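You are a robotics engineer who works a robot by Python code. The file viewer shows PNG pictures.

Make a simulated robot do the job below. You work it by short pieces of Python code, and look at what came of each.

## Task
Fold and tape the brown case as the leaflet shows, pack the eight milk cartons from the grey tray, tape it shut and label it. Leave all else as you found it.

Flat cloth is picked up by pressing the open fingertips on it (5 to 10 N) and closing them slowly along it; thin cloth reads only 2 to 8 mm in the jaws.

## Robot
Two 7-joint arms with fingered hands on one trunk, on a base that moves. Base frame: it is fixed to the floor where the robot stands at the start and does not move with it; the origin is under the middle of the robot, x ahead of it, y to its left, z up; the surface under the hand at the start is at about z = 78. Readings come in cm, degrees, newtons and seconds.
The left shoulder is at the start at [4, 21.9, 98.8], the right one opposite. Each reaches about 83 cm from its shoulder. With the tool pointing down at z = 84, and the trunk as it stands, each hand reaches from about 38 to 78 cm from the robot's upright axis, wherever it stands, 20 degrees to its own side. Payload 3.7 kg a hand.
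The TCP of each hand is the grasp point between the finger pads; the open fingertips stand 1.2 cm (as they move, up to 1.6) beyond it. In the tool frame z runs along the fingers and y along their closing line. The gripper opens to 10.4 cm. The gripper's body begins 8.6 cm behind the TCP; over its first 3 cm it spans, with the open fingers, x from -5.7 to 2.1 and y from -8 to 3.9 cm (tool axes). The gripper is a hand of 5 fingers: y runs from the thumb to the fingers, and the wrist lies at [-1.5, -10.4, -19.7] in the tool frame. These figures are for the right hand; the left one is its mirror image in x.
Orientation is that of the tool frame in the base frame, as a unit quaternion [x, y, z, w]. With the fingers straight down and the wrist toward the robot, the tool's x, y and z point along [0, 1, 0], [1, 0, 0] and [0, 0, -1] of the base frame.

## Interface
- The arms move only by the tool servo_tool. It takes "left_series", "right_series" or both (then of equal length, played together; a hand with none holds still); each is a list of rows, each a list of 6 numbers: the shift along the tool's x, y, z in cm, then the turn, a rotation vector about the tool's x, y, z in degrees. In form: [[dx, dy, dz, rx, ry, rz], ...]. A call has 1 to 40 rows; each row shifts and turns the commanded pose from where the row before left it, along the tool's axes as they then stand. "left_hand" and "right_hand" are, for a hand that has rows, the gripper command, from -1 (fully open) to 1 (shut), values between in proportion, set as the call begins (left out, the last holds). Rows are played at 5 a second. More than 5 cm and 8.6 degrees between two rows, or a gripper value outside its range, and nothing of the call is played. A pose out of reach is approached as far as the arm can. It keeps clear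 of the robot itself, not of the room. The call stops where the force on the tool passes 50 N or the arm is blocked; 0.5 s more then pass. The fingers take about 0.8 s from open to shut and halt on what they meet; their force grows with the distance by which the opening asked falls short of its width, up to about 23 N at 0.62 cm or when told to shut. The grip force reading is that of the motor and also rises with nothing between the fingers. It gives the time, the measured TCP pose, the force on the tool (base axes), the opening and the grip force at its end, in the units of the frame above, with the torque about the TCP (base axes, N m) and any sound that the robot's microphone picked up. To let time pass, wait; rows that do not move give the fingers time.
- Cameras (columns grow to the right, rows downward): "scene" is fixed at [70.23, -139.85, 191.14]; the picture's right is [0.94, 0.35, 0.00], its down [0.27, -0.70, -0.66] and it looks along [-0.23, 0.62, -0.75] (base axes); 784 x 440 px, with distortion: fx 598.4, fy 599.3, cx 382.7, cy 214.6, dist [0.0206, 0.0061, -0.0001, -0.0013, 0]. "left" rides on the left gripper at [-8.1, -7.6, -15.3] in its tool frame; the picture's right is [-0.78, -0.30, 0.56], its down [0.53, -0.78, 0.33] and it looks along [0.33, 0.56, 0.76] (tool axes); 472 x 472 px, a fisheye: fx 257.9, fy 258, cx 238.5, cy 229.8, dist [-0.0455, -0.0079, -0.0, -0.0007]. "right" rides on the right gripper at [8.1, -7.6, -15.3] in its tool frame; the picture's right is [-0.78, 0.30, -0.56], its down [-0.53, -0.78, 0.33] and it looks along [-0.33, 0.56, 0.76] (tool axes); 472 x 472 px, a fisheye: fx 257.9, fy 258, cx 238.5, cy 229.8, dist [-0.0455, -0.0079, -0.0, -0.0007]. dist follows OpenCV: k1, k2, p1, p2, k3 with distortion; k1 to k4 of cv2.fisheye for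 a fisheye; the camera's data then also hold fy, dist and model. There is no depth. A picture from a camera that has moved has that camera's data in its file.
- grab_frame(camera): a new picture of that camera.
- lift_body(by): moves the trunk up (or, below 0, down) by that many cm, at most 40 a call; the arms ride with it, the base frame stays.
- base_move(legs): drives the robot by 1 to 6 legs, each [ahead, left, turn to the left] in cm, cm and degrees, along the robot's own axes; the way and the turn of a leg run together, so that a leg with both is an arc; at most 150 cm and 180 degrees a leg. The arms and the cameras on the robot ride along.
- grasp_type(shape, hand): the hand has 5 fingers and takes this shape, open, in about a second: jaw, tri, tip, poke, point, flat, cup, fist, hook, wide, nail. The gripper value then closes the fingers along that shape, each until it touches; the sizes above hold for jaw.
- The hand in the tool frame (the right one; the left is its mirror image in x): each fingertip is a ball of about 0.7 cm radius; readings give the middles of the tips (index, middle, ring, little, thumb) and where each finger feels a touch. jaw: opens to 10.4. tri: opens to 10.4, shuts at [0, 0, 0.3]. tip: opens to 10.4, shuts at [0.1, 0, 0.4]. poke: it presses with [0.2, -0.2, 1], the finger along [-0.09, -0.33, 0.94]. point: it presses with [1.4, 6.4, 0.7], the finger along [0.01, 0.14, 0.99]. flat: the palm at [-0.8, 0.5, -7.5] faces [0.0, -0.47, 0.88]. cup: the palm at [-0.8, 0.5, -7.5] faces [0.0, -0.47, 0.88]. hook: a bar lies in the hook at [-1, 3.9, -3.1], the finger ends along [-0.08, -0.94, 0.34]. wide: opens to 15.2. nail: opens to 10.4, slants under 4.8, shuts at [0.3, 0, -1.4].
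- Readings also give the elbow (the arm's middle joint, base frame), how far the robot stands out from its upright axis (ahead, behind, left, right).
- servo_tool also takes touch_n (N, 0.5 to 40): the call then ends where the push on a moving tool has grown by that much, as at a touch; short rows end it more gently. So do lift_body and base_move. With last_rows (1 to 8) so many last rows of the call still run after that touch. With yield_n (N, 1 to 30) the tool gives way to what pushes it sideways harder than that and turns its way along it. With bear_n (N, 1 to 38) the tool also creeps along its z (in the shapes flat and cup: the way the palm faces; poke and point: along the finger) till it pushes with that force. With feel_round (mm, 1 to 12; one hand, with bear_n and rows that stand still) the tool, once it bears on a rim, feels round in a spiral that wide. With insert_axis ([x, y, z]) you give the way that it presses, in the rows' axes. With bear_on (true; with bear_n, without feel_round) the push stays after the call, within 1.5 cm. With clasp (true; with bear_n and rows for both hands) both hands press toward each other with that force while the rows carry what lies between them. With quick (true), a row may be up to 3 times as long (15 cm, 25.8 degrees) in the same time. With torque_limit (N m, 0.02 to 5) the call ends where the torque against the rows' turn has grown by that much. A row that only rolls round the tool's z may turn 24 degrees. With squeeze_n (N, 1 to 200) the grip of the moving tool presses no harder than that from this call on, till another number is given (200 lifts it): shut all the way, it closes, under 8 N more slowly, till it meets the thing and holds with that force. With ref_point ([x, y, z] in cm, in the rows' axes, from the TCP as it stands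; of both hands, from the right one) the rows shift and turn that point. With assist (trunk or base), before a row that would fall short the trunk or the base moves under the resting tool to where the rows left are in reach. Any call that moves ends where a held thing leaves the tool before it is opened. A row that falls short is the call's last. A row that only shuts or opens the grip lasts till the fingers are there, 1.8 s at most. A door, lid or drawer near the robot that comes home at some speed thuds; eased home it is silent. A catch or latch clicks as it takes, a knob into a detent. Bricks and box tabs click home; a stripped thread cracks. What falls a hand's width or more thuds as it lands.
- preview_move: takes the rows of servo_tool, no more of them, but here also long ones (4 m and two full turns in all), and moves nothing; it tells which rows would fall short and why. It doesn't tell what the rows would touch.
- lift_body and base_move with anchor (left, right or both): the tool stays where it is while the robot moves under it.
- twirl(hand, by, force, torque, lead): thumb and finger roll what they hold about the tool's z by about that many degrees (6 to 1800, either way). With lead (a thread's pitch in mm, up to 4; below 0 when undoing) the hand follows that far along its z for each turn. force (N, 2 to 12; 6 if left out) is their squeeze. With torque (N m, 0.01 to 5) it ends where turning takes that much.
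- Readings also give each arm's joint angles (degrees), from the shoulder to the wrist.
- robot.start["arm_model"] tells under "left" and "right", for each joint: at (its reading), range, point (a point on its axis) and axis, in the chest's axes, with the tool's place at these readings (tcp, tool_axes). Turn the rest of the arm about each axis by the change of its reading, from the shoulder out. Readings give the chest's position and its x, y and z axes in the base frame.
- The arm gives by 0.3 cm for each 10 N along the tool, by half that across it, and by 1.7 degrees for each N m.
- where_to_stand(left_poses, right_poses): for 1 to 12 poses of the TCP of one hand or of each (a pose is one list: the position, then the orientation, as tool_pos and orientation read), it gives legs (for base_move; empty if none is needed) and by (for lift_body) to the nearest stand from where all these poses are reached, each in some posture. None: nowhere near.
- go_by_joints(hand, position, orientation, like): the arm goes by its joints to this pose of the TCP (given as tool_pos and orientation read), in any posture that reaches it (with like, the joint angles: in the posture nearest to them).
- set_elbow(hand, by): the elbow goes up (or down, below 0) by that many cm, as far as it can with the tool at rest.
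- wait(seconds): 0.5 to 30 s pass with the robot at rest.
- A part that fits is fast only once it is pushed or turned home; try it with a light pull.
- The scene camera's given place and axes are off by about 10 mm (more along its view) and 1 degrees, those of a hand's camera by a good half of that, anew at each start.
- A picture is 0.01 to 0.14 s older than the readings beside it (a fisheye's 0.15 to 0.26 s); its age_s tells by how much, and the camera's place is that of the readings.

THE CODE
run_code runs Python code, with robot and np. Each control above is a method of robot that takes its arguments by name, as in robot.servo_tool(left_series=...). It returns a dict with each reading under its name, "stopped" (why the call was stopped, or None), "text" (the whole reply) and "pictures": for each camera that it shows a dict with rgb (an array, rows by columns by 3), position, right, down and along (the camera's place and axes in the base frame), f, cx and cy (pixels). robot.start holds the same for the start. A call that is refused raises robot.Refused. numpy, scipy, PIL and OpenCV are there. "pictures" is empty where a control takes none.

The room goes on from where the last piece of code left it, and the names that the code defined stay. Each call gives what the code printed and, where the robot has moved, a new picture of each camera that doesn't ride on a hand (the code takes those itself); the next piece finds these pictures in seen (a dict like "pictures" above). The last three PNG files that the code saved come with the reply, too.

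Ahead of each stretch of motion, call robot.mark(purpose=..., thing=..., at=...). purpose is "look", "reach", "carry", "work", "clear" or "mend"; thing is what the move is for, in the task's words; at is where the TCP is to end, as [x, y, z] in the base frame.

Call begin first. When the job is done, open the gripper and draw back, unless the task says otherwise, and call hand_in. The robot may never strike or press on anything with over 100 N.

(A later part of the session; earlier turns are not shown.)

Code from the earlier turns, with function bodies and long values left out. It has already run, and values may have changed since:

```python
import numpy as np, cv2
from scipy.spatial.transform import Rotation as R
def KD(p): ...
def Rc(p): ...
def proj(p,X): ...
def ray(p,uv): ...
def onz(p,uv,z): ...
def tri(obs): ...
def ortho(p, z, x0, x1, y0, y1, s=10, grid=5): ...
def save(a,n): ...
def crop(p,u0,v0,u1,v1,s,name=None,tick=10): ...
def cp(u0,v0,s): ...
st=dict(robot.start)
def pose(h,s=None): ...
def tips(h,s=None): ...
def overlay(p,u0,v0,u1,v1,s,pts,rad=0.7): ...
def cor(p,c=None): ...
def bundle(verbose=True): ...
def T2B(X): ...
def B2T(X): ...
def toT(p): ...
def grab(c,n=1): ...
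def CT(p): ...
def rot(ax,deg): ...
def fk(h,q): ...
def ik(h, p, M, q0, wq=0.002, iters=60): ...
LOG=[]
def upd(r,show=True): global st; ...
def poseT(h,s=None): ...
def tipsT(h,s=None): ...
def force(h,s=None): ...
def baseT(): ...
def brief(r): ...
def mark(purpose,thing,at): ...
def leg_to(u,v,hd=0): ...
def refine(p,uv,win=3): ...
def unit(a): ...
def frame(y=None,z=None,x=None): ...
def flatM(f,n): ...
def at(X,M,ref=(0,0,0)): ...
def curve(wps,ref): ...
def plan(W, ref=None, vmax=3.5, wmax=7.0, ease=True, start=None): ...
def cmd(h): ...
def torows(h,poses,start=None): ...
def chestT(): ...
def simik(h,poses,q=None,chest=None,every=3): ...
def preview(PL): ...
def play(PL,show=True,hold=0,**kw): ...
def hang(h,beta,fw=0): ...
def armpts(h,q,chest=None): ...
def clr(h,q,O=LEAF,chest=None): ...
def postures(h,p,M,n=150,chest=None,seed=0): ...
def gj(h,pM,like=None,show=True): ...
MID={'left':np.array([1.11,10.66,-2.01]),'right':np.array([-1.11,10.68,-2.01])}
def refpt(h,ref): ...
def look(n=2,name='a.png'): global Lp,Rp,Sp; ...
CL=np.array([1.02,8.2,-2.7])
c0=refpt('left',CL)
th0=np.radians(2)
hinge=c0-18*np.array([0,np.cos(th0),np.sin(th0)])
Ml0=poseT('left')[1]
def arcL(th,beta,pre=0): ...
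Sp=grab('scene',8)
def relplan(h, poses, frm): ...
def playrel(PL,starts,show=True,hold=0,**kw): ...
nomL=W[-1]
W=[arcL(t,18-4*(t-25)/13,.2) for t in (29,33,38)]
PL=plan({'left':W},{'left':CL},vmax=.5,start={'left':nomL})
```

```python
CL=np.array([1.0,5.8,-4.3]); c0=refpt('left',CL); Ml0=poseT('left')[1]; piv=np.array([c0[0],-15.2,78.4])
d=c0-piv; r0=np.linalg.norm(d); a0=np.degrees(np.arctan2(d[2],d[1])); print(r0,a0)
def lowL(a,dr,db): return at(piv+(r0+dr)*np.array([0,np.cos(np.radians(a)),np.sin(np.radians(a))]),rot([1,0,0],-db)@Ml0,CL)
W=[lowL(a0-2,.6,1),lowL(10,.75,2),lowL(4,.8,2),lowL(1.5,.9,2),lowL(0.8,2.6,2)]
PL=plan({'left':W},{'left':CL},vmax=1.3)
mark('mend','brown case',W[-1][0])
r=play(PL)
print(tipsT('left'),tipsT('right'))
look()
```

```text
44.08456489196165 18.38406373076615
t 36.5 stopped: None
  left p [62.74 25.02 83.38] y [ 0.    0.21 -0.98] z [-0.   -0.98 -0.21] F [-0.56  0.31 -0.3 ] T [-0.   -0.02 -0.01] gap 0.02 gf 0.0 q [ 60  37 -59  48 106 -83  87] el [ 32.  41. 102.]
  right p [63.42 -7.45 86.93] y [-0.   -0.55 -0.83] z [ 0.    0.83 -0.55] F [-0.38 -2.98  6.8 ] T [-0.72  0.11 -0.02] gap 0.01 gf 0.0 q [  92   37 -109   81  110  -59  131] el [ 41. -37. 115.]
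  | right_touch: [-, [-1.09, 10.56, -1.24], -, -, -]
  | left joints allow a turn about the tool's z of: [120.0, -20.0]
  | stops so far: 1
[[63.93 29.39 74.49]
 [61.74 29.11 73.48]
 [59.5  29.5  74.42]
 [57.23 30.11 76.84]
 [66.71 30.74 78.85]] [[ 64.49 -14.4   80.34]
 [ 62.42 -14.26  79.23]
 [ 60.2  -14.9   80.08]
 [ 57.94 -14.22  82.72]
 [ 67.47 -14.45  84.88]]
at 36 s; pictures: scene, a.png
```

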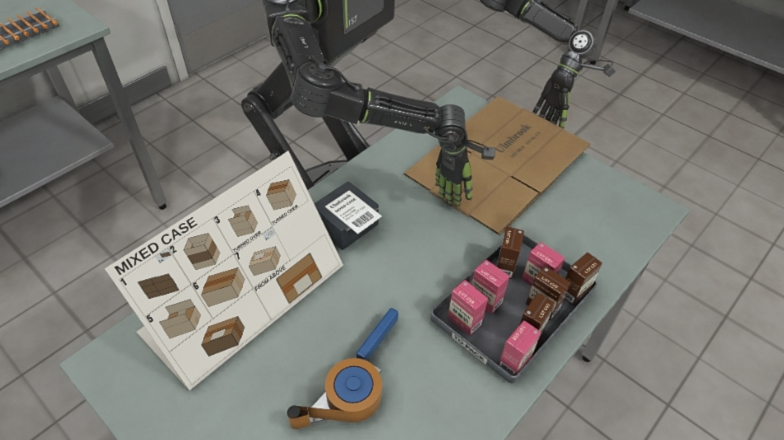

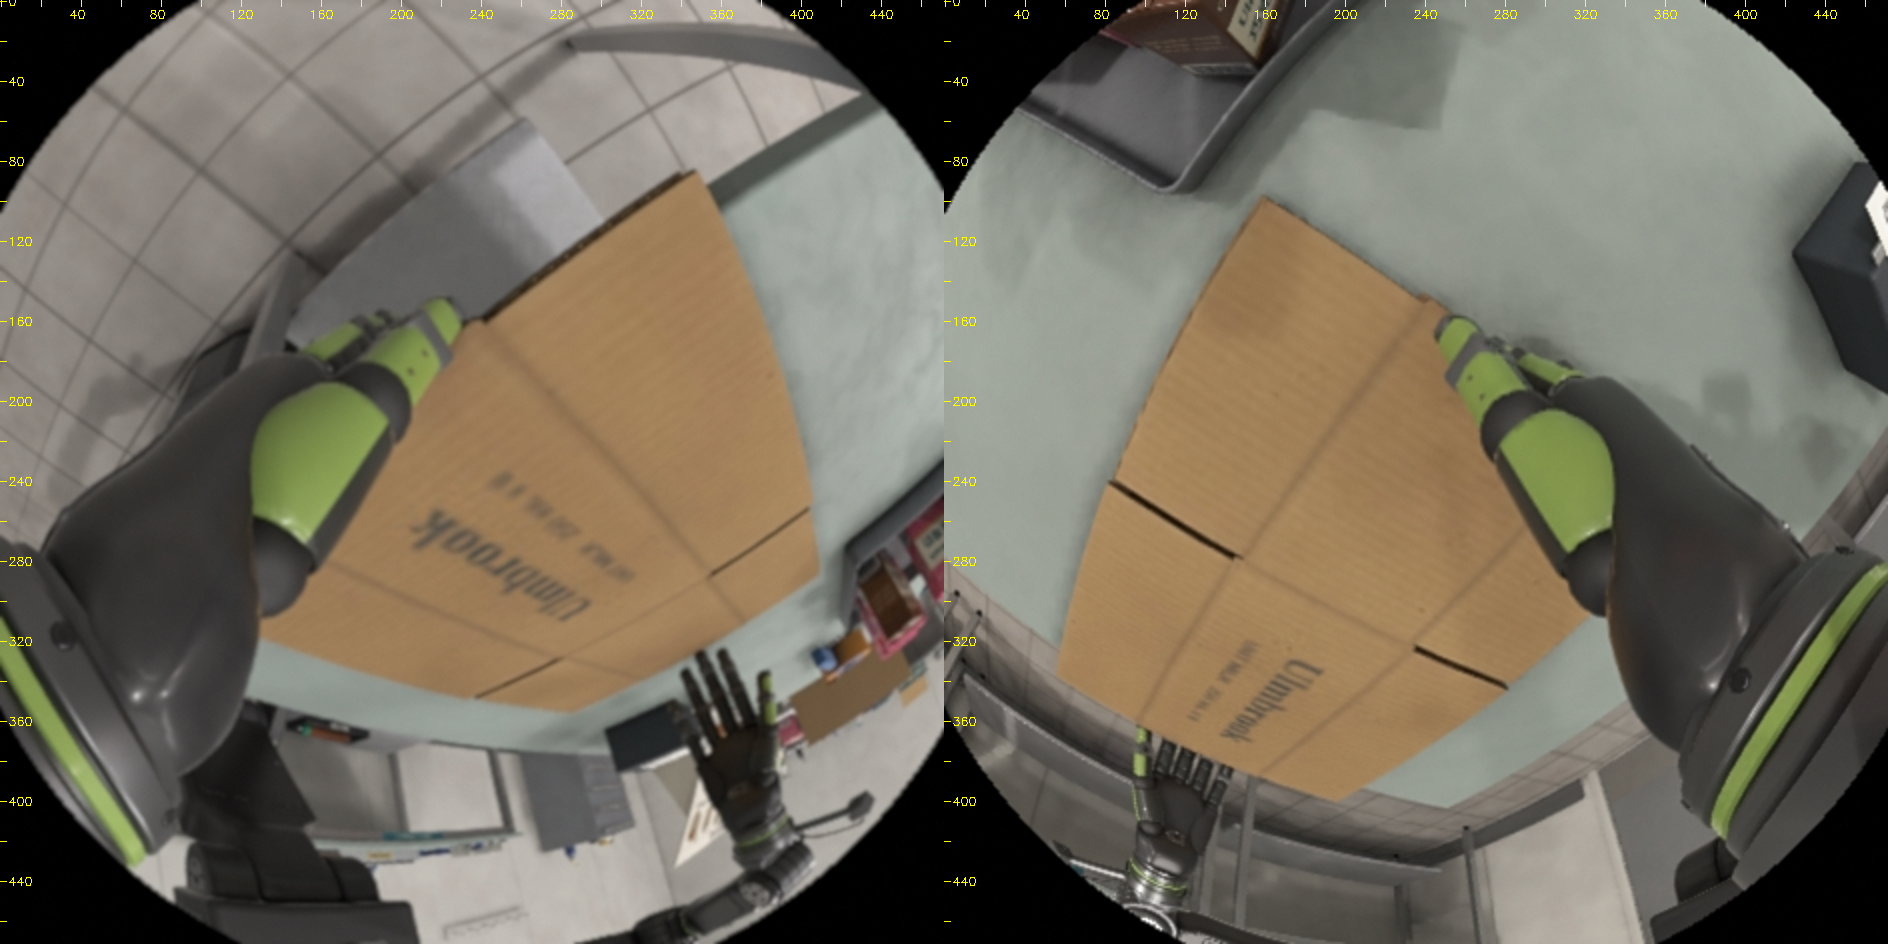

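```python
def wedgeM(g,ps):
    g=np.radians(g); ps=np.radians(ps); n=np.array([-np.sin(g),0,-np.cos(g)])
    return flatM(np.cos(ps)*np.array([np.cos(g),0,-np.sin(g)])+np.sin(ps)*np.array([0,1,0]),n)
def downM(yaw=0,fw=0): return rot([0,0,1],yaw)@rot([0,-1,0],fw)@frame(y=[1,0,0],z=[0,0,-1])
IDX=np.array([-1.4,6.4,0.7])
pr,Mr=poseT('right'); pl,Ml=poseT('left')
for g,ps in((28,25),(28,35),(35,25)):
    WR=[(pr+[0,-.3,3],Mr),at([47,-4,85],wedgeM(g+12,ps+15),MID['right']),at([44.5,0,80.5],wedgeM(g,ps),MID['right'])]
    PL=plan({'right':WR},MID); print(g,ps); simik('right',PL['right'],every=8); preview(PL)
WL=[(pl+[0,1,9],Ml),at([78.5,1,86],downM(-25,0),IDX),at([78.5,-1,78.3],downM(-20,0),IDX)]
PL=plan({'left':WL},MID); simik('left',PL['left'],every=8); preview(PL)
o1=ortho(CT(Sp),79.1,42,82,-20,32,16,5); save(o1,'a.png')
```

```text
28 25
right 0 [  94   38 -108   81  110  -61  131] err 0.0 el [ 41. -37. 116.] wr [ 62. -18. 108.]
right 8 [  96   57 -109  117   92  -48  102] err 0.0 el [ 34. -46. 116.] wr [ 49. -21. 109.]
right 16 [  89   70 -114  132   76  -33   55] err 0.0 el [ 29. -50. 114.] wr [ 40. -24. 104.]
right 22 [  55   41 -110  142    0  -78   99] err 0.0 el [ 35. -39. 100.] wr [ 26. -12.  97.]
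every row is in reach
right fingertips at the last pose, as now bent (base frame): [[39.9, -14.7, 80.8], [40.8, -16.7, 79.8], [40.3, -19.0, 80.2], [37.8, -21.4, 80.5], [36.1, -12.4, 83.8]]
28 35
right 0 [  94   38 -108   81  110  -61  131] err 0.0 el [ 41. -37. 116.] wr [ 62. -18. 108.]
right 8 [  94   60 -108  117   94  -45   99] err 0.0 el [ 33. -47. 116.] wr [ 49. -23. 108.]
right 16 [  82   73 -109  125  100  -30   29] err 0.0 el [ 27. -50. 113.] wr [ 42. -28. 102.]
right 23 [ 46  54 -99 140   1 -57  84] err 0.0 el [ 30. -45. 100.] wr [ 28. -16.  96.]
every row is in reach
right fingertips at the last pose, as now bent (base frame): [[39.6, -15.0, 80.9], [40.8, -16.7, 79.8], [40.7, -19.1, 80.0], [38.5, -21.9, 80.0], [35.3, -13.5, 83.9]]
35 25
right 0 [  94   38 -108   81  110  -61  131] err 0.0 el [ 41. -37. 116.] wr [ 62. -18. 108.]
right 8 [  95   58 -107  116   96  -48   98] err 0.0 el [ 34. -46. 116.] wr [ 49. -22. 109.]
right 16 [  87   69 -111  131   84  -36   46] err 0.0 el [ 29. -49. 113.] wr [ 41. -24. 104.]
right 21 [  62   42 -109  143   13  -74  100] err 0.0 el [ 37. -40. 103.] wr [ 28. -12.  99.]
every row is in reach
right fingertips at the last pose, as now bent (base frame): [[39.9, -14.8, 81.1], [40.7, -16.7, 79.9], [40.3, -19.0, 80.2], [37.8, -21.4, 80.7], [36.5, -12.6, 84.6]]
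left 0 [ 61  38 -59  51 106 -84  89] err 0.0 el [ 32.  42. 103.] wr [61. 42. 99.]
left 8 [ 74  33 -63  66  93 -86  80] err 0.0 el [ 36.  40. 108.] wr [ 63.  30. 112.]
left 16 [ 75  25 -73  71  73 -72  48] err 0.0 el [ 38.  36. 108.] wr [ 62.  19. 110.]
left 24 [ 71   4 -82  48  56 -48  25] err 0.0 el [ 40.  25. 105.] wr [ 64.   8. 100.]
left 25 [ 70   3 -82  46  55 -47  27] err 0.0 el [ 40.  24. 104.] wr [64.  7. 99.]
every row is in reach
left fingertips at the last pose, as now bent (base frame): [[74.9, -33.3, 81.5], [77.1, -32.3, 81.0], [77.9, -30.1, 81.4], [77.8, -26.9, 82.6], [70.0, -32.6, 83.7]]
at 36 s; pictures: scene, a.png
```

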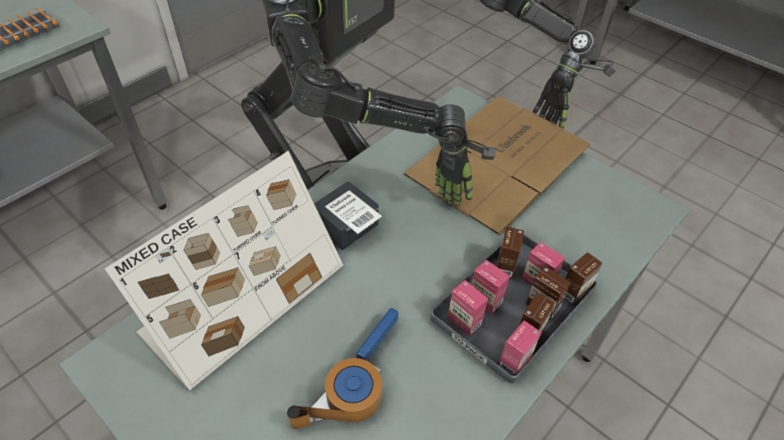

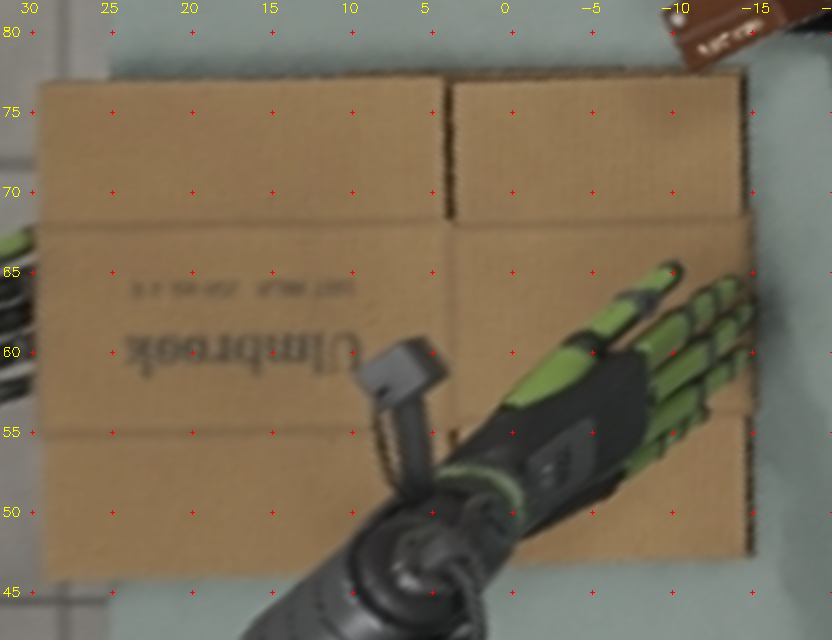

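```python
Mw=wedgeM(24,20)
WR=[(pr+[0,-.2,3.5],Mr),at([49,-3,85.5],wedgeM(38,36),MID['right']),at([44.6,1.5,80.3],Mw,MID['right'])]
PL=plan({'right':WR},MID); simik('right',PL['right'],every=8); preview(PL)
```

```text
right 0 [  94   38 -108   81  110  -61  131] err 0.0 el [ 41. -37. 116.] wr [ 62. -18. 108.]
right 8 [  97   54 -108  114   93  -50  103] err 0.0 el [ 35. -44. 117.] wr [ 50. -20. 110.]
right 16 [  91   64 -114  131   67  -36   65] err 0.0 el [ 31. -48. 114.] wr [ 41. -22. 105.]
right 22 [  55   30 -113  138   -4  -91  104] err 0.0 el [ 37. -34.  98.] wr [24. -8. 96.]
every row is in reach
right fingertips at the last pose, as now bent (base frame): [[40.7, -13.2, 80.4], [41.5, -15.3, 79.6], [40.9, -17.6, 80.1], [38.1, -19.7, 80.4], [37.0, -10.4, 83.1]]
at 36 s; pictures: scene
```

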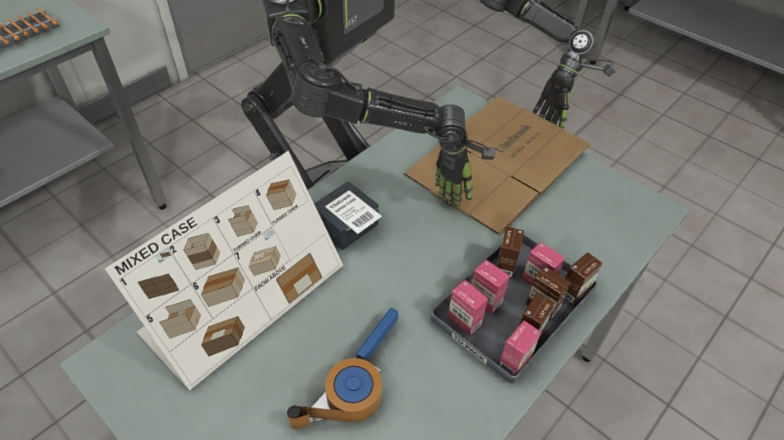

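```python
import re,ast
def ptips(h,row):
    t=robot.preview_move(**{h+'_series':[row]})['text']
    m=re.search(h+r' fingertips at the last pose[^:]*: (\[\[.*?\]\])',t)
    return B2T(np.array(ast.literal_eval(m.group(1)))) if m else t
_cc={}
def cmd(h):
    key=(h,len(LOG))
    if key in _cc: return _cc[key]
    t0=ptips(h,[0,0,0,0,0,0]); ax=[(ptips(h,[float(x) for x in np.r_[150*e,0,0,0]])-t0).mean(0)/150 for e in np.eye(3)[:2]]
    M=np.c_[ax[0],ax[1],np.cross(ax[0],ax[1])]; U,_,Vt=np.linalg.svd(M); M=U@Vt
    t1=ptips(h,[0,0,0,0,0,180]); t2=ptips(h,[0,0,0,180,0,0])
    a_=((t0+t1)/2).mean(0)@M; b_=((t0+t2)/2).mean(0)@M
    p=M@np.array([a_[0],(a_[1]+b_[1])/2,b_[2]])
    _cc[key]=(p,M); return p,M
for h in('left','right'):
    p,M=cmd(h); pm,Mm=poseT(h); print(h,p,pm,np.degrees(R.from_matrix(M@Mm.T).as_rotvec()))
```

```text
left [62.93 25.03 83.35] [62.74 25.02 83.38] [-0.16 -0.07  0.19]
right [63.43 -7.35 86.61] [63.42 -7.45 86.93] [ 1.19 -0.09 -0.3 ]
at 36 s; pictures: scene
```

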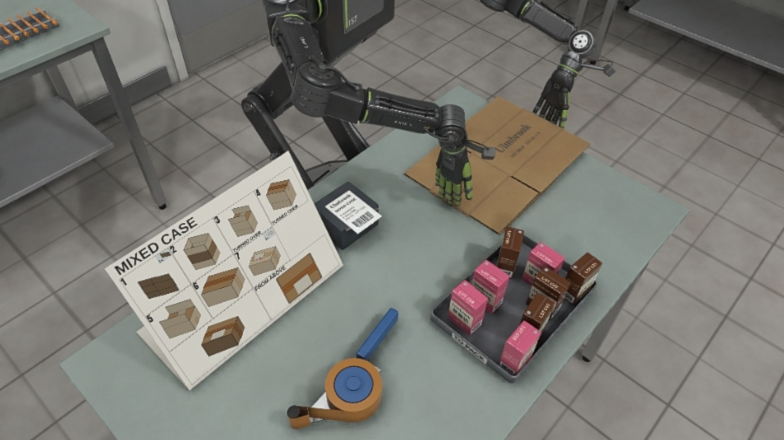

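```python
pr,Mr=cmd('right'); pl,Ml=cmd('left')
WR=[(pr+[0,-.2,4],Mr),at([49,-3,85.5],wedgeM(38,36),MID['right']),at([44.6,1.5,80.0],Mw,MID['right'])]
WL=[(pl+[0,1,9.5],Ml),at([76,9,88],downM(15,0),IDX),at([78.6,1,82],downM(-15,-3),IDX)]
PL=plan({'left':WL,'right':WR},MID); print(len(PL['left']))
print(min((p+M@MID['left'])[2] for p,M in PL['left'] if (p+M@MID['left'])[1]<30))
mark('reach','brown case',WR[-1][0])
r=play(PL)
r=upd(robot.grasp_type(shape='point',hand='left'),False)
print(st['left_fingertips'],tipsT('left'),tipsT('right'))
look(4)
```

```text
27
75.02675431077444
t 42.4 stopped: None
  left p [72.75  3.88 83.06] y [ 0.97 -0.26 -0.05] z [-0.05  0.01 -1.  ] F [-0.38  0.38  0.2 ] T [ 0.03 -0.03  0.01] gap 0.02 gf 0.1 q [ 78   6 -91  52  63 -52  35] el [ 41.  26. 108.]
  right p [34.31 -0.18 77.14] y [0.95 0.3  0.09] z [ 0.04  0.16 -0.99] F [0.36 0.69 0.2 ] T [-0.01 -0.03  0.02] gap 0.01 gf 0.1 q [  56   30 -114  138   -3  -91  105] el [ 37. -34.  98.]
  | left joints allow a turn about the tool's z of: [40.0, -50.0]
  | right joints allow a turn about the tool's z of: [30.0, -220.0]
  | stops so far: 1
[[-1.33, 6.53, -0.12], [1.04, -0.82, -5.51], [2.41, -1.12, -5.83], [3.86, -1.05, -6.08], [-1.94, 3.27, -2.64]] [[78.74  0.93 82.87]
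 [72.51  5.04 88.61]
 [72.59  6.44 88.94]
 [73.04  7.82 89.19]
 [75.56  1.14 85.55]] [[42.66  3.38 80.3 ]
 [44.53  1.86 79.86]
 [44.48 -0.54 80.03]
 [42.92 -3.64 80.49]
 [38.05  4.61 82.89]]
at 43 s; pictures: scene, a.png
```

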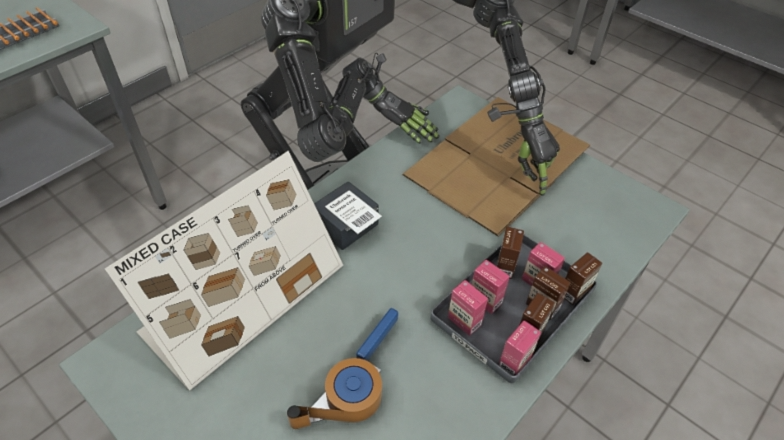

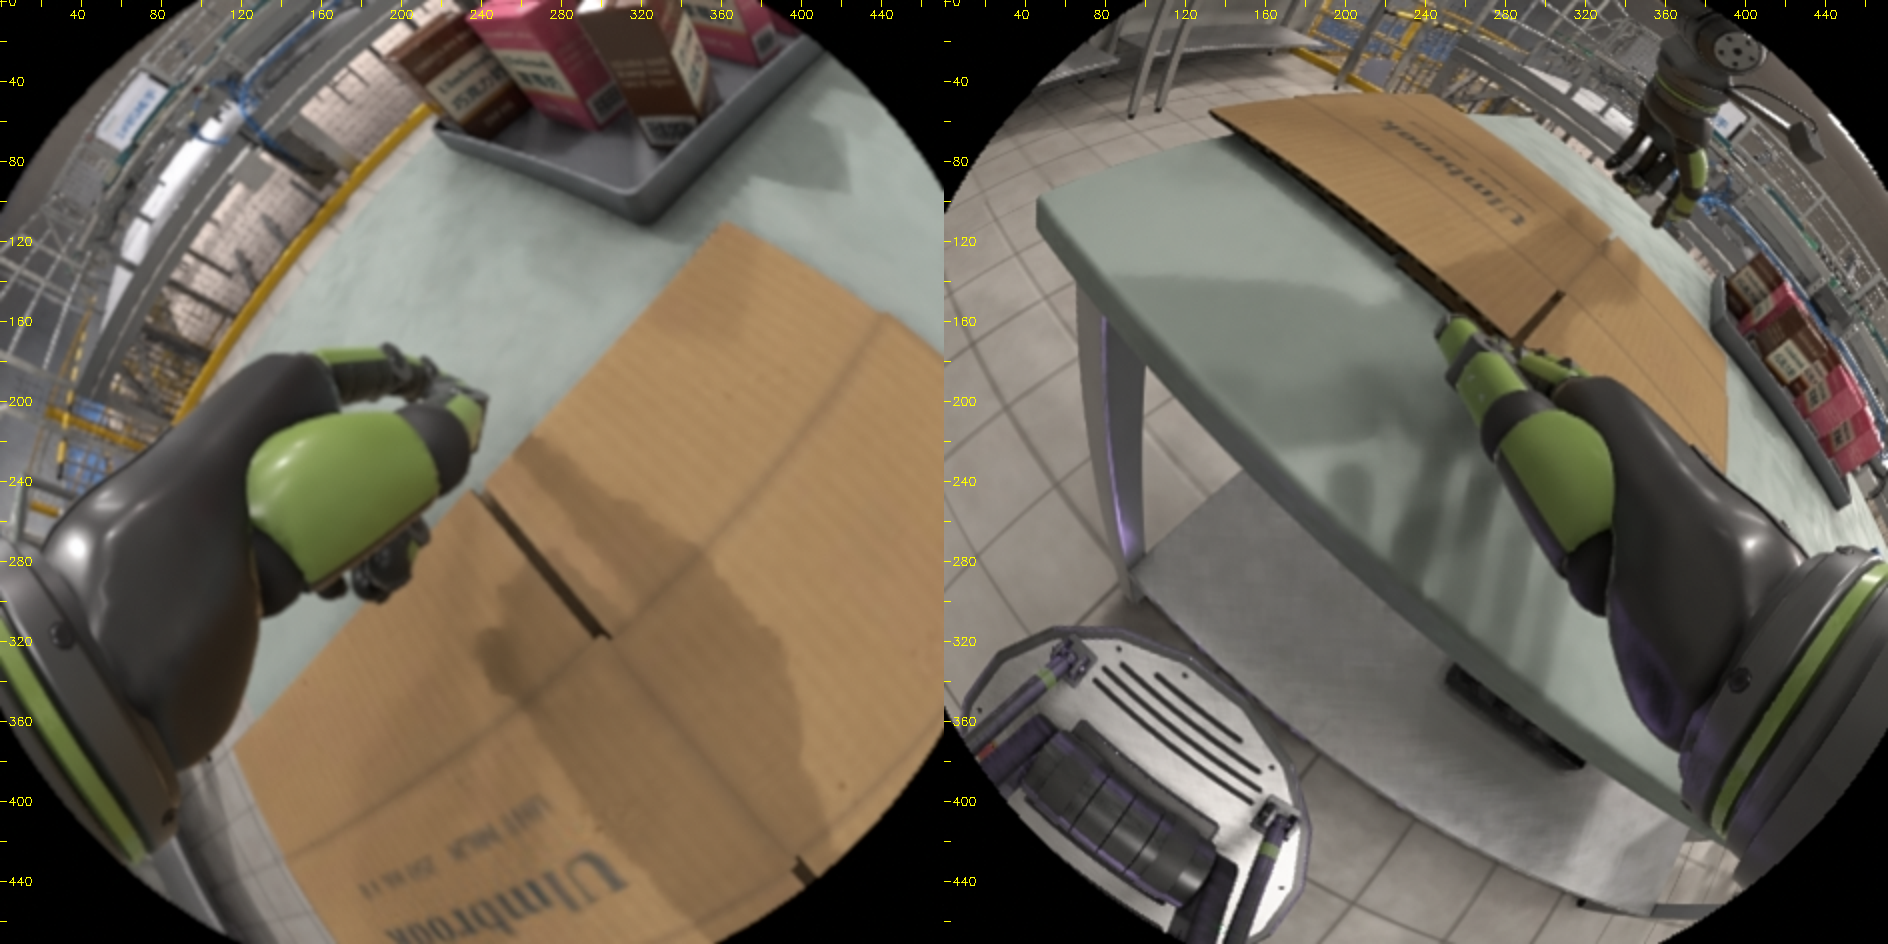

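```python
Rp=grab('right',8)
o=crop(Rp,195,105,315,200,11)
RT_=CT(Rp)
for z,col in((78.0,(0,0,255)),(78.3,(0,255,0)),(79.0,(255,0,0)),(79.3,(255,0,255))):
    for v in (4,8,12,16):
        uv=proj(RT_,[46.6,v,z])[0]; cv2.circle(o,(int((uv[0]-195+.5)*11),int((uv[1]-105+.5)*11)),3,col,-1)
save(o,'b.png')
save(np.hstack([ortho(CT(Lp),79.1,62,82,-18,12,28,2),ortho(RT_,79.1,42,62,-18,16,28,2)]),'c.png')
crop(grab('scene',6),400,90,600,240,6,'a.png')
```

```text
at 43 s; pictures: b.png, c.png, a.png
```

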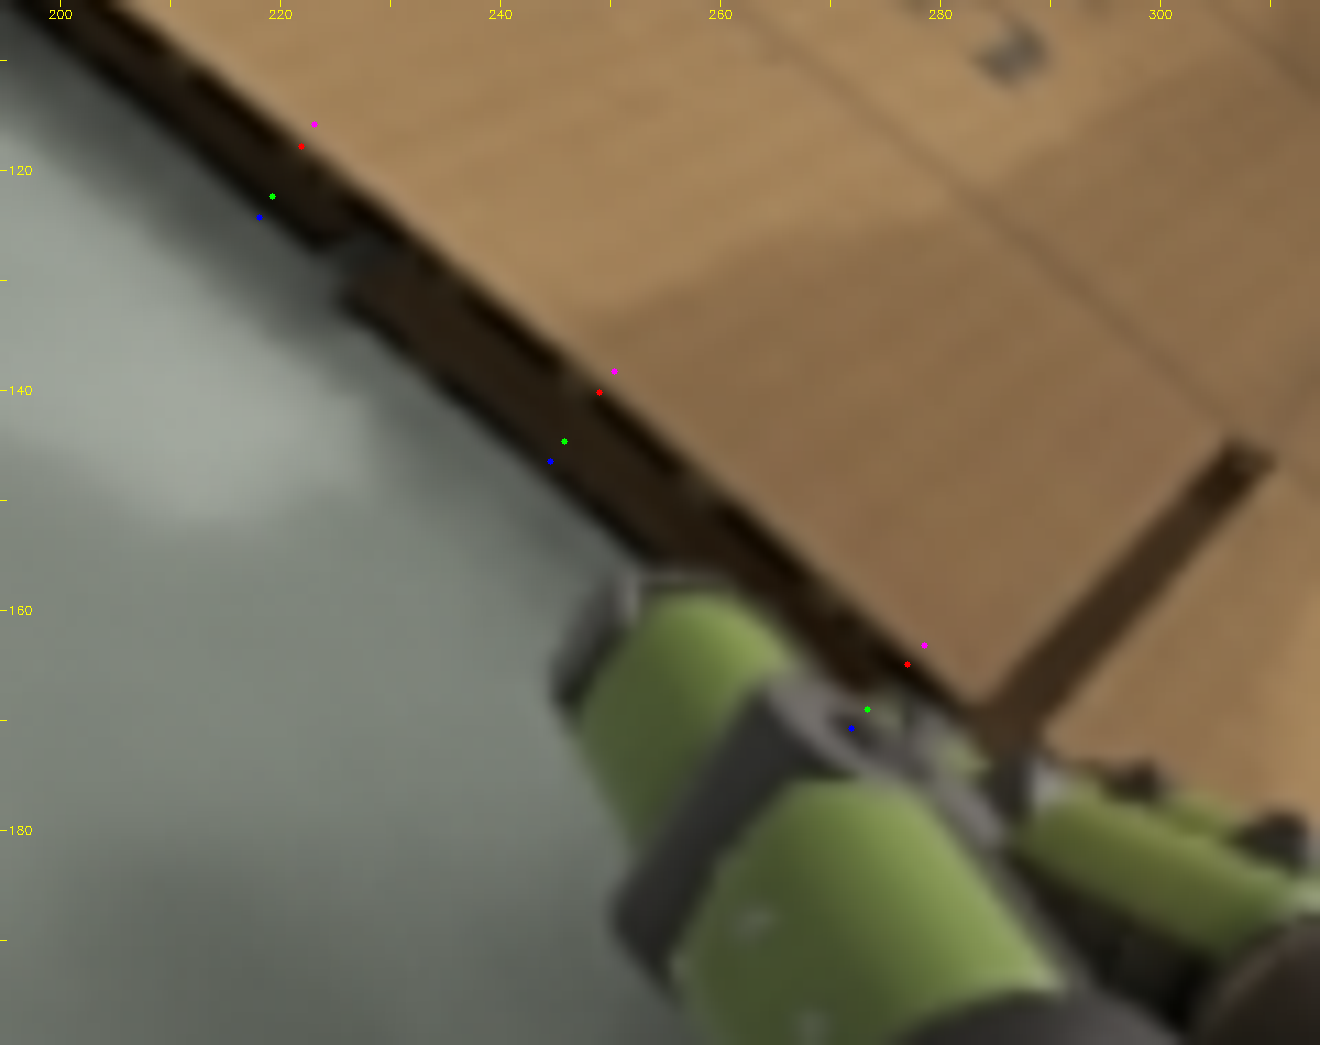

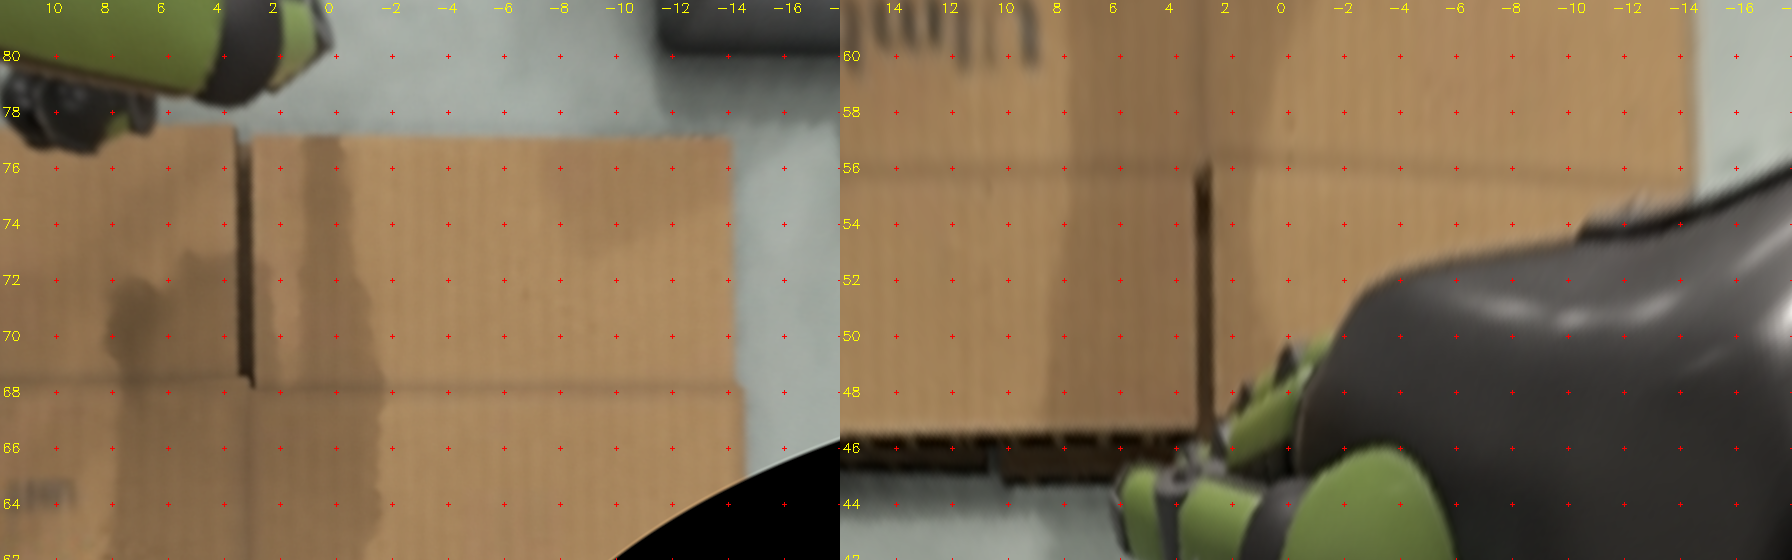

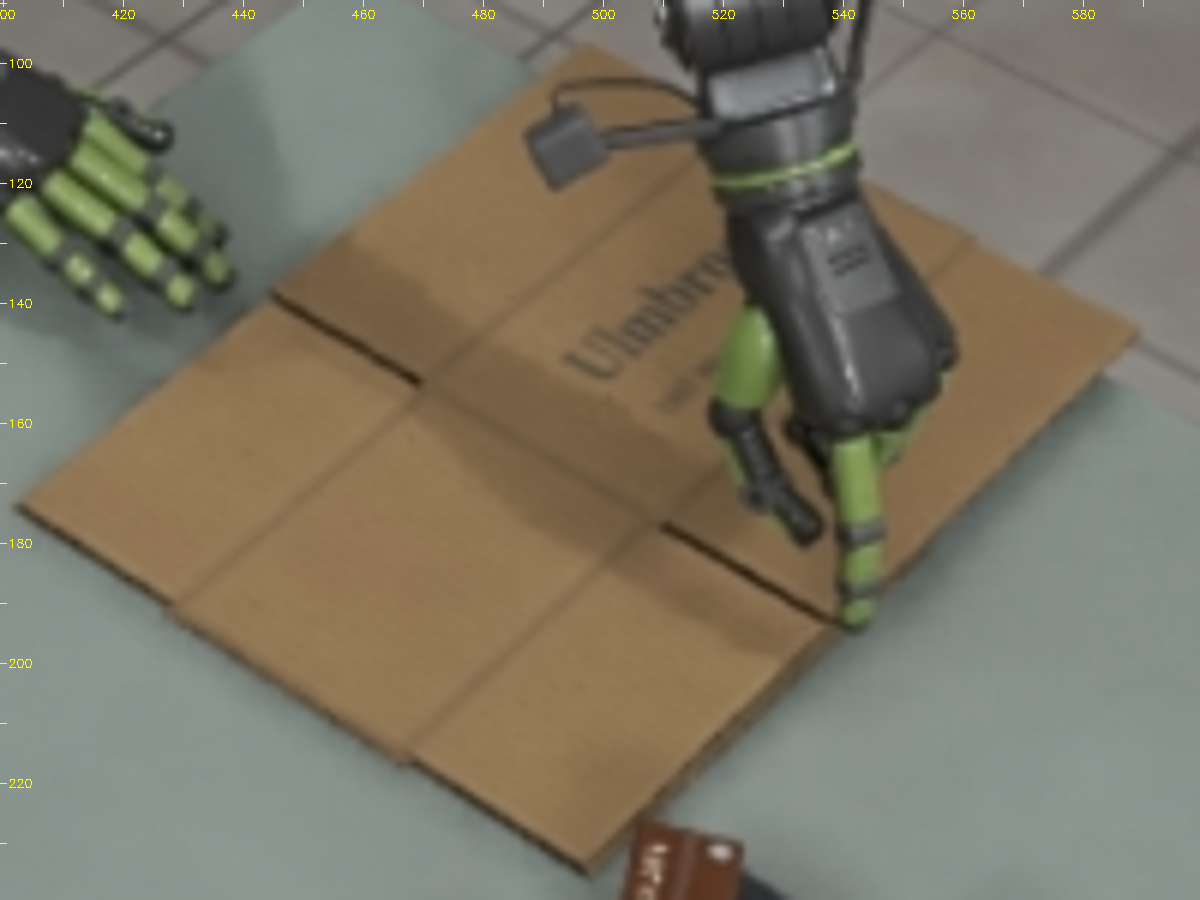

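```python
IDXm=np.array([-1.33,6.53,-0.12])
Ml=downM(-15,-3)
WL=[at([78.3,0.6,80.5],Ml,IDXm),at([78.2,0.4,78.95],Ml,IDXm)]
WR=[at([45.0,1.2,79.4],Mw,MID['right']),at([45.2,1.1,78.9],Mw,MID['right'])]
mark('reach','brown case',WR[-1][0])
r=play(plan({'left':WL,'right':WR},MID,vmax=1.),False)
p,M=cmd('right')
r=play({'right':[(p-[0,0,.1*i],M) for i in range(1,10)]},touch_n=1.5)
print(tipsT('left')[0],tipsT('right'),cmd('right')[0],refpt('right',MID['right']))
```

```text
t 47.2 stopped: stopped in row 6 (right hand): the force on the tool changed by as much as was asked; the commanded pose now lies on the row's line, as far along as the tool got
  left p [72.29  3.51 79.  ] y [ 0.97 -0.26 -0.05] z [-0.05  0.01 -1.  ] F [-0.74  0.99 -0.1 ] T [ 0.01 -0.02  0.01] gap 9.59 gf 0.0 q [ 74   4 -92  48  61 -48  36] el [ 41.  25. 106.]
  right p [34.93 -0.81 75.81] y [0.95 0.31 0.1 ] z [ 0.05  0.16 -0.99] F [ 0.75 -0.77 -0.2 ] T [ 0.02 -0.07  0.05] gap 0.01 gf 0.1 q [  54   31 -115  136   -6  -88  105] el [ 37. -35.  98.]
  | right_touch: [-, [-1.23, 10.47, -1.38], -, -, -]
  | right joints allow a turn about the tool's z of: [30.0, -230.0]
  | stops so far: 1
  | stopped in row 6 (right hand): the force on the tool changed by as much as was asked; the commanded pose now lies on the row's line, as far along as the tool got
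[77.89  0.56 78.65] [[43.31  2.71 78.99]
 [45.24  1.09 78.71]
 [45.13 -1.21 78.73]
 [43.56 -4.31 79.18]
 [38.68  3.94 81.55]] [34.81 -0.75 75.74] [45.29  1.09 78.71]
at 47 s; pictures: scene
```

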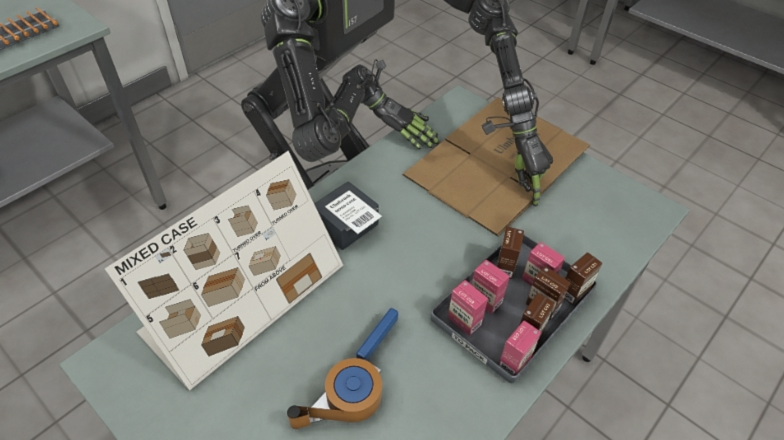

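```python
p,M=cmd('right')
mark('work','brown case',p+[1.6,0,0])
r=play({'right':[(p+[.2*i,0,0.03],M) for i in range(1,15)]},touch_n=5)
def touches(h):
    m=re.search(h+r'_touch: (.*)',st['text'])
    if not m: return []
    L=ast.literal_eval(re.sub(r'-(?=[,\]])','None',m.group(1))); p,M=poseT(h)
    return [None if x is None else (p+M@np.array(x)).round(2) for x in L]
print(tipsT('right'),touches('right'),touches('left'))
def look2():
    global Lp,Rp,Sp
    Lp=grab('left',2); Rp=grab('right',3); Sp=grab('scene',4)
    save(np.hstack([crop(Rp,120,30,420,270,3),crop(Sp,390,70,610,250,4)]),'a.png')
look2()
```

```text
t 49.9 stopped: stopped in row 11 (right hand): the force on the tool changed by as much as was asked; the commanded pose now lies on the row's line, as far along as the tool got
  left p [72.48  3.35 79.19] y [ 0.97 -0.26 -0.05] z [-0.05  0.01 -1.  ] F [ 3.55 -0.46  1.  ] T [-0.02 -0.06  0.05] gap 0.0 gf 0.0 q [ 74   4 -92  48  61 -47  36] el [ 40.  24. 106.]
  right p [36.46 -0.68 75.91] y [0.94 0.31 0.11] z [ 0.06  0.16 -0.98] F [-2.29  0.56  0.1 ] T [-0.03 -0.09  0.05] gap 0.01 gf 0.0 q [  56   32 -114  134   -4  -84  104] el [ 37. -35.  98.]
  | left_touch: [[-1.43, 5.85, -0.14], -, -, -, -]
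  | right_touch: [-, [-1.39, 10.93, -1.82], [-3.4, 10.19, -1.83], -, -]
  | right joints allow a turn about the tool's z of: [40.0, -230.0]
  | stops so far: 1
  | stopped in row 11 (right hand): the force on the tool changed by as much as was asked; the commanded pose now lies on the row's line, as far along as the tool got
[[44.83  2.96 79.13]
 [46.59  1.18 78.85]
 [46.49 -0.98 78.84]
 [44.9  -4.   79.24]
 [40.15  4.08 81.68]] [None, array([47.13,  1.11, 78.67]), array([47.08, -1.  , 78.33]), None, None] [array([77.77,  0.47, 79.04]), None, None, None, None]
at 50 s; pictures: scene, a.png
```

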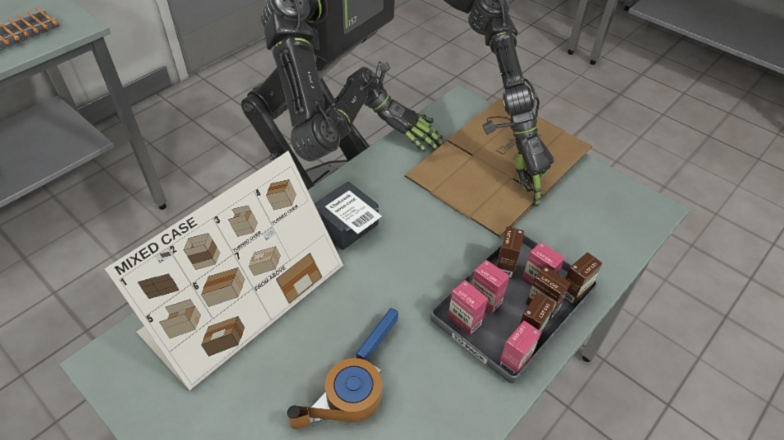

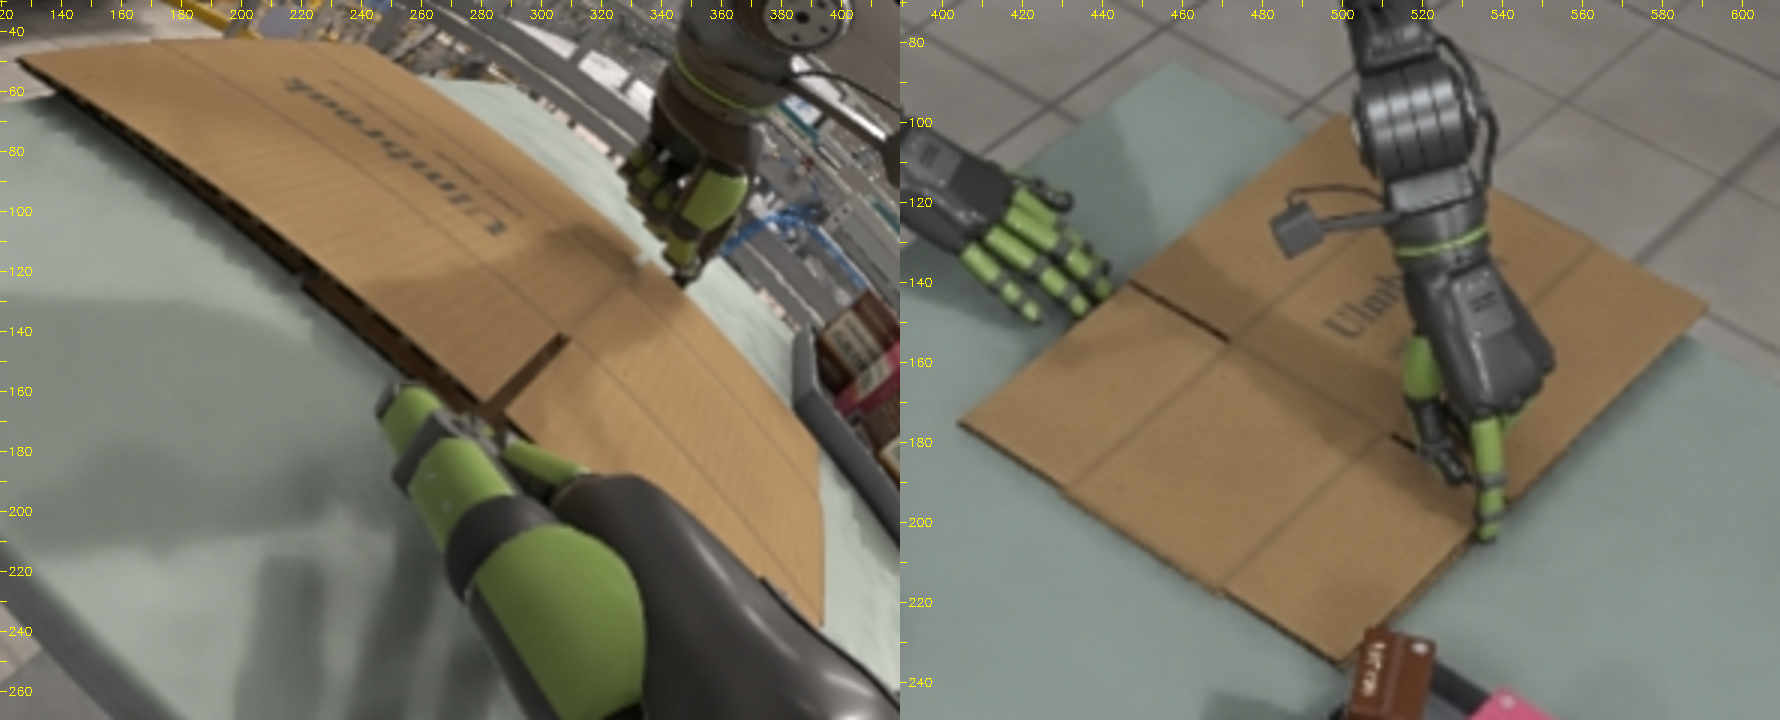

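```python
p,M=cmd('right')
mark('work','brown case',p+[2,0,.3])
r=play({'right':[(p+[.2*i,0,min(.3,.06*i)],M) for i in range(1,11)]},touch_n=8)
print(tipsT('right'),touches('right'),touches('left'))
look2()
```

```text
t 51.8 stopped: stopped in row 7 (right hand): the force on the tool changed by as much as was asked; the commanded pose now lies on the row's line, as far along as the tool got
  left p [72.74  3.53 79.37] y [ 0.97 -0.24 -0.05] z [-0.04  0.01 -1.  ] F [ 4.11 -0.23  0.8 ] T [-0.06 -0.1   0.11] gap 9.58 gf 0.1 q [ 75   4 -92  47  61 -47  36] el [ 41.  24. 106.]
  right p [37.33 -0.78 75.99] y [0.95 0.31 0.1 ] z [ 0.05  0.16 -0.99] F [-4.6  -0.41 -0.4 ] T [ 0.05 -0.18  0.01] gap 0.01 gf 0.1 q [  56   33 -112  134   -2  -83  103] el [ 37. -36.  99.]
  | left_touch: [[-1.37, 5.36, 0.13], -, -, -, -]
  | right_touch: [-, [-1.34, 10.15, -3.6], [-3.43, 9.73, -1.87], -, -]
  | right joints allow a turn about the tool's z of: [40.0, -230.0]
  | stops so far: 1
  | stopped in row 7 (right hand): the force on the tool changed by as much as was asked; the commanded pose now lies on the row's line, as far along as the tool got
[[45.73  2.87 79.15]
 [47.84  1.06 78.96]
 [47.68 -1.25 78.98]
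 [45.91 -4.02 79.29]
 [41.07  4.   81.72]] [None, array([47.18,  0.53, 80.36]), array([47.54, -1.28, 78.33]), None, None] [array([77.6 ,  0.9 , 78.99]), None, None, None, None]
at 52 s; pictures: scene, a.png
```

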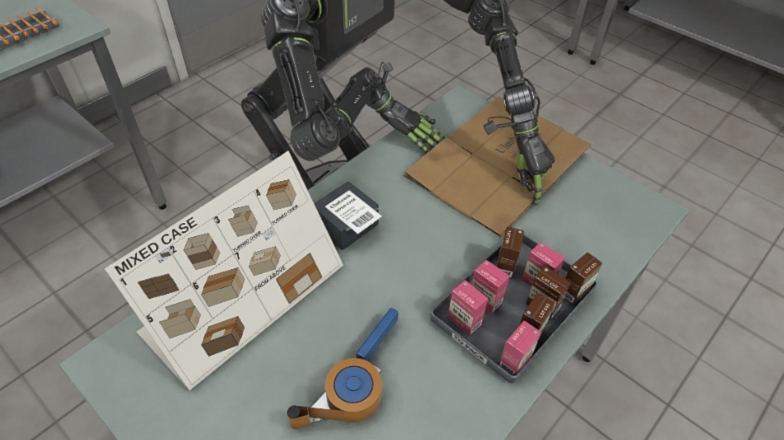

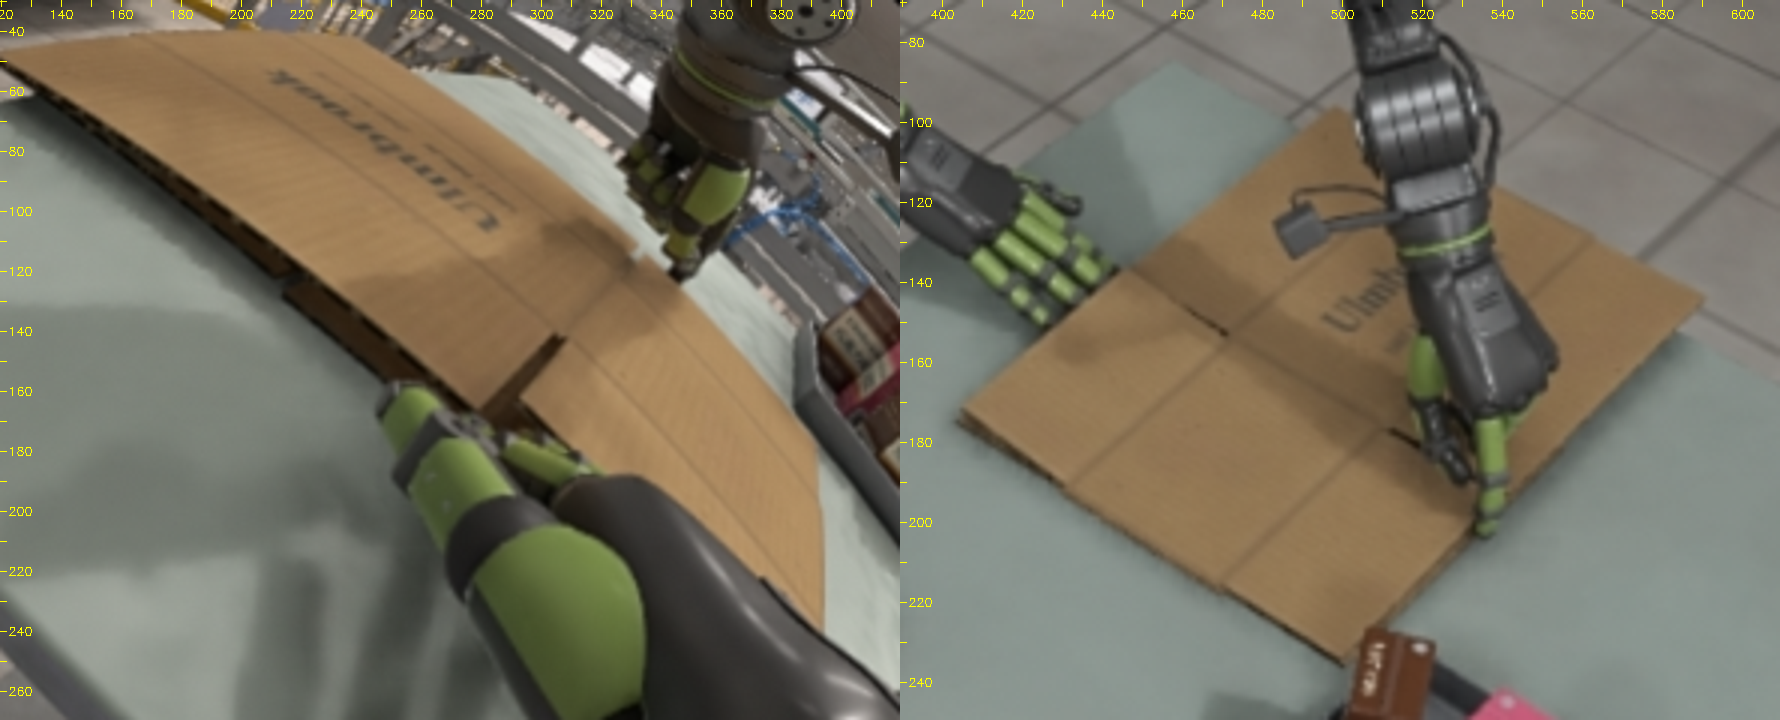

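```python
p,M=cmd('right'); pl,Ml=cmd('left'); print(p,pl)
WR=[(p+[.4,-1.4,.3],M),(p+[3,-2.4,.35],M),(p+[6,-2.7,.35],M)]
WL=[(pl+[0,-.4,-.25],Ml),(pl+[0,-1,-.25],Ml),(pl+[0,-1.3,-.25],Ml)]
mark('work','brown case',WR[-1][0])
r=play(plan({'right':WR,'left':WL},vmax=.55),touch_n=9)
print(tipsT('right'),touches('right'),touches('left'))
look2()
```

```text
[37.25 -0.71 76.08] [72.68  3.52 79.2 ]
t 54.2 stopped: stopped in row 9 (right hand): the force on the tool changed by as much as was asked; the commanded pose now lies on the row's line, as far along as the tool got
  left p [72.99  2.92 79.12] y [ 0.97 -0.24 -0.05] z [-0.04  0.01 -1.  ] F [3.39 0.44 2.  ] T [-0.06 -0.12  0.13] gap 9.58 gf 0.1 q [ 74   2 -92  45  60 -47  36] el [ 41.  24. 106.]
  right p [38.86 -2.89 76.4 ] y [0.95 0.31 0.1 ] z [ 0.05  0.16 -0.99] F [-3.93 -0.45  0.3 ] T [ 0.02 -0.17  0.06] gap 0.01 gf 0.0 q [  58   39 -111  135   -1  -78  101] el [ 36. -39. 101.]
  | left_touch: [[-1.65, 5.65, -0.09], -, -, -, -]
  | right_touch: [-, [-1.19, 9.42, -4.36], -, -, -]
  | left joints allow a turn about the tool's z of: [30.0, -40.0]
  | right joints allow a turn about the tool's z of: [70.0, -260.0]
  | stops so far: 1
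  | stopped in row 9 (right hand): the force on the tool changed by as much as was asked; the commanded pose now lies on the row's line, as far along as the tool got
[[47.28  0.63 79.58]
 [49.38 -1.09 79.35]
 [49.21 -3.4  79.37]
 [47.31 -6.25 79.63]
 [42.63  1.87 82.13]] [None, array([47.95, -1.82, 81.45]), None, None, None] [array([78.07, -0.04, 78.95]), None, None, None, None]
at 55 s; pictures: scene, a.png
```

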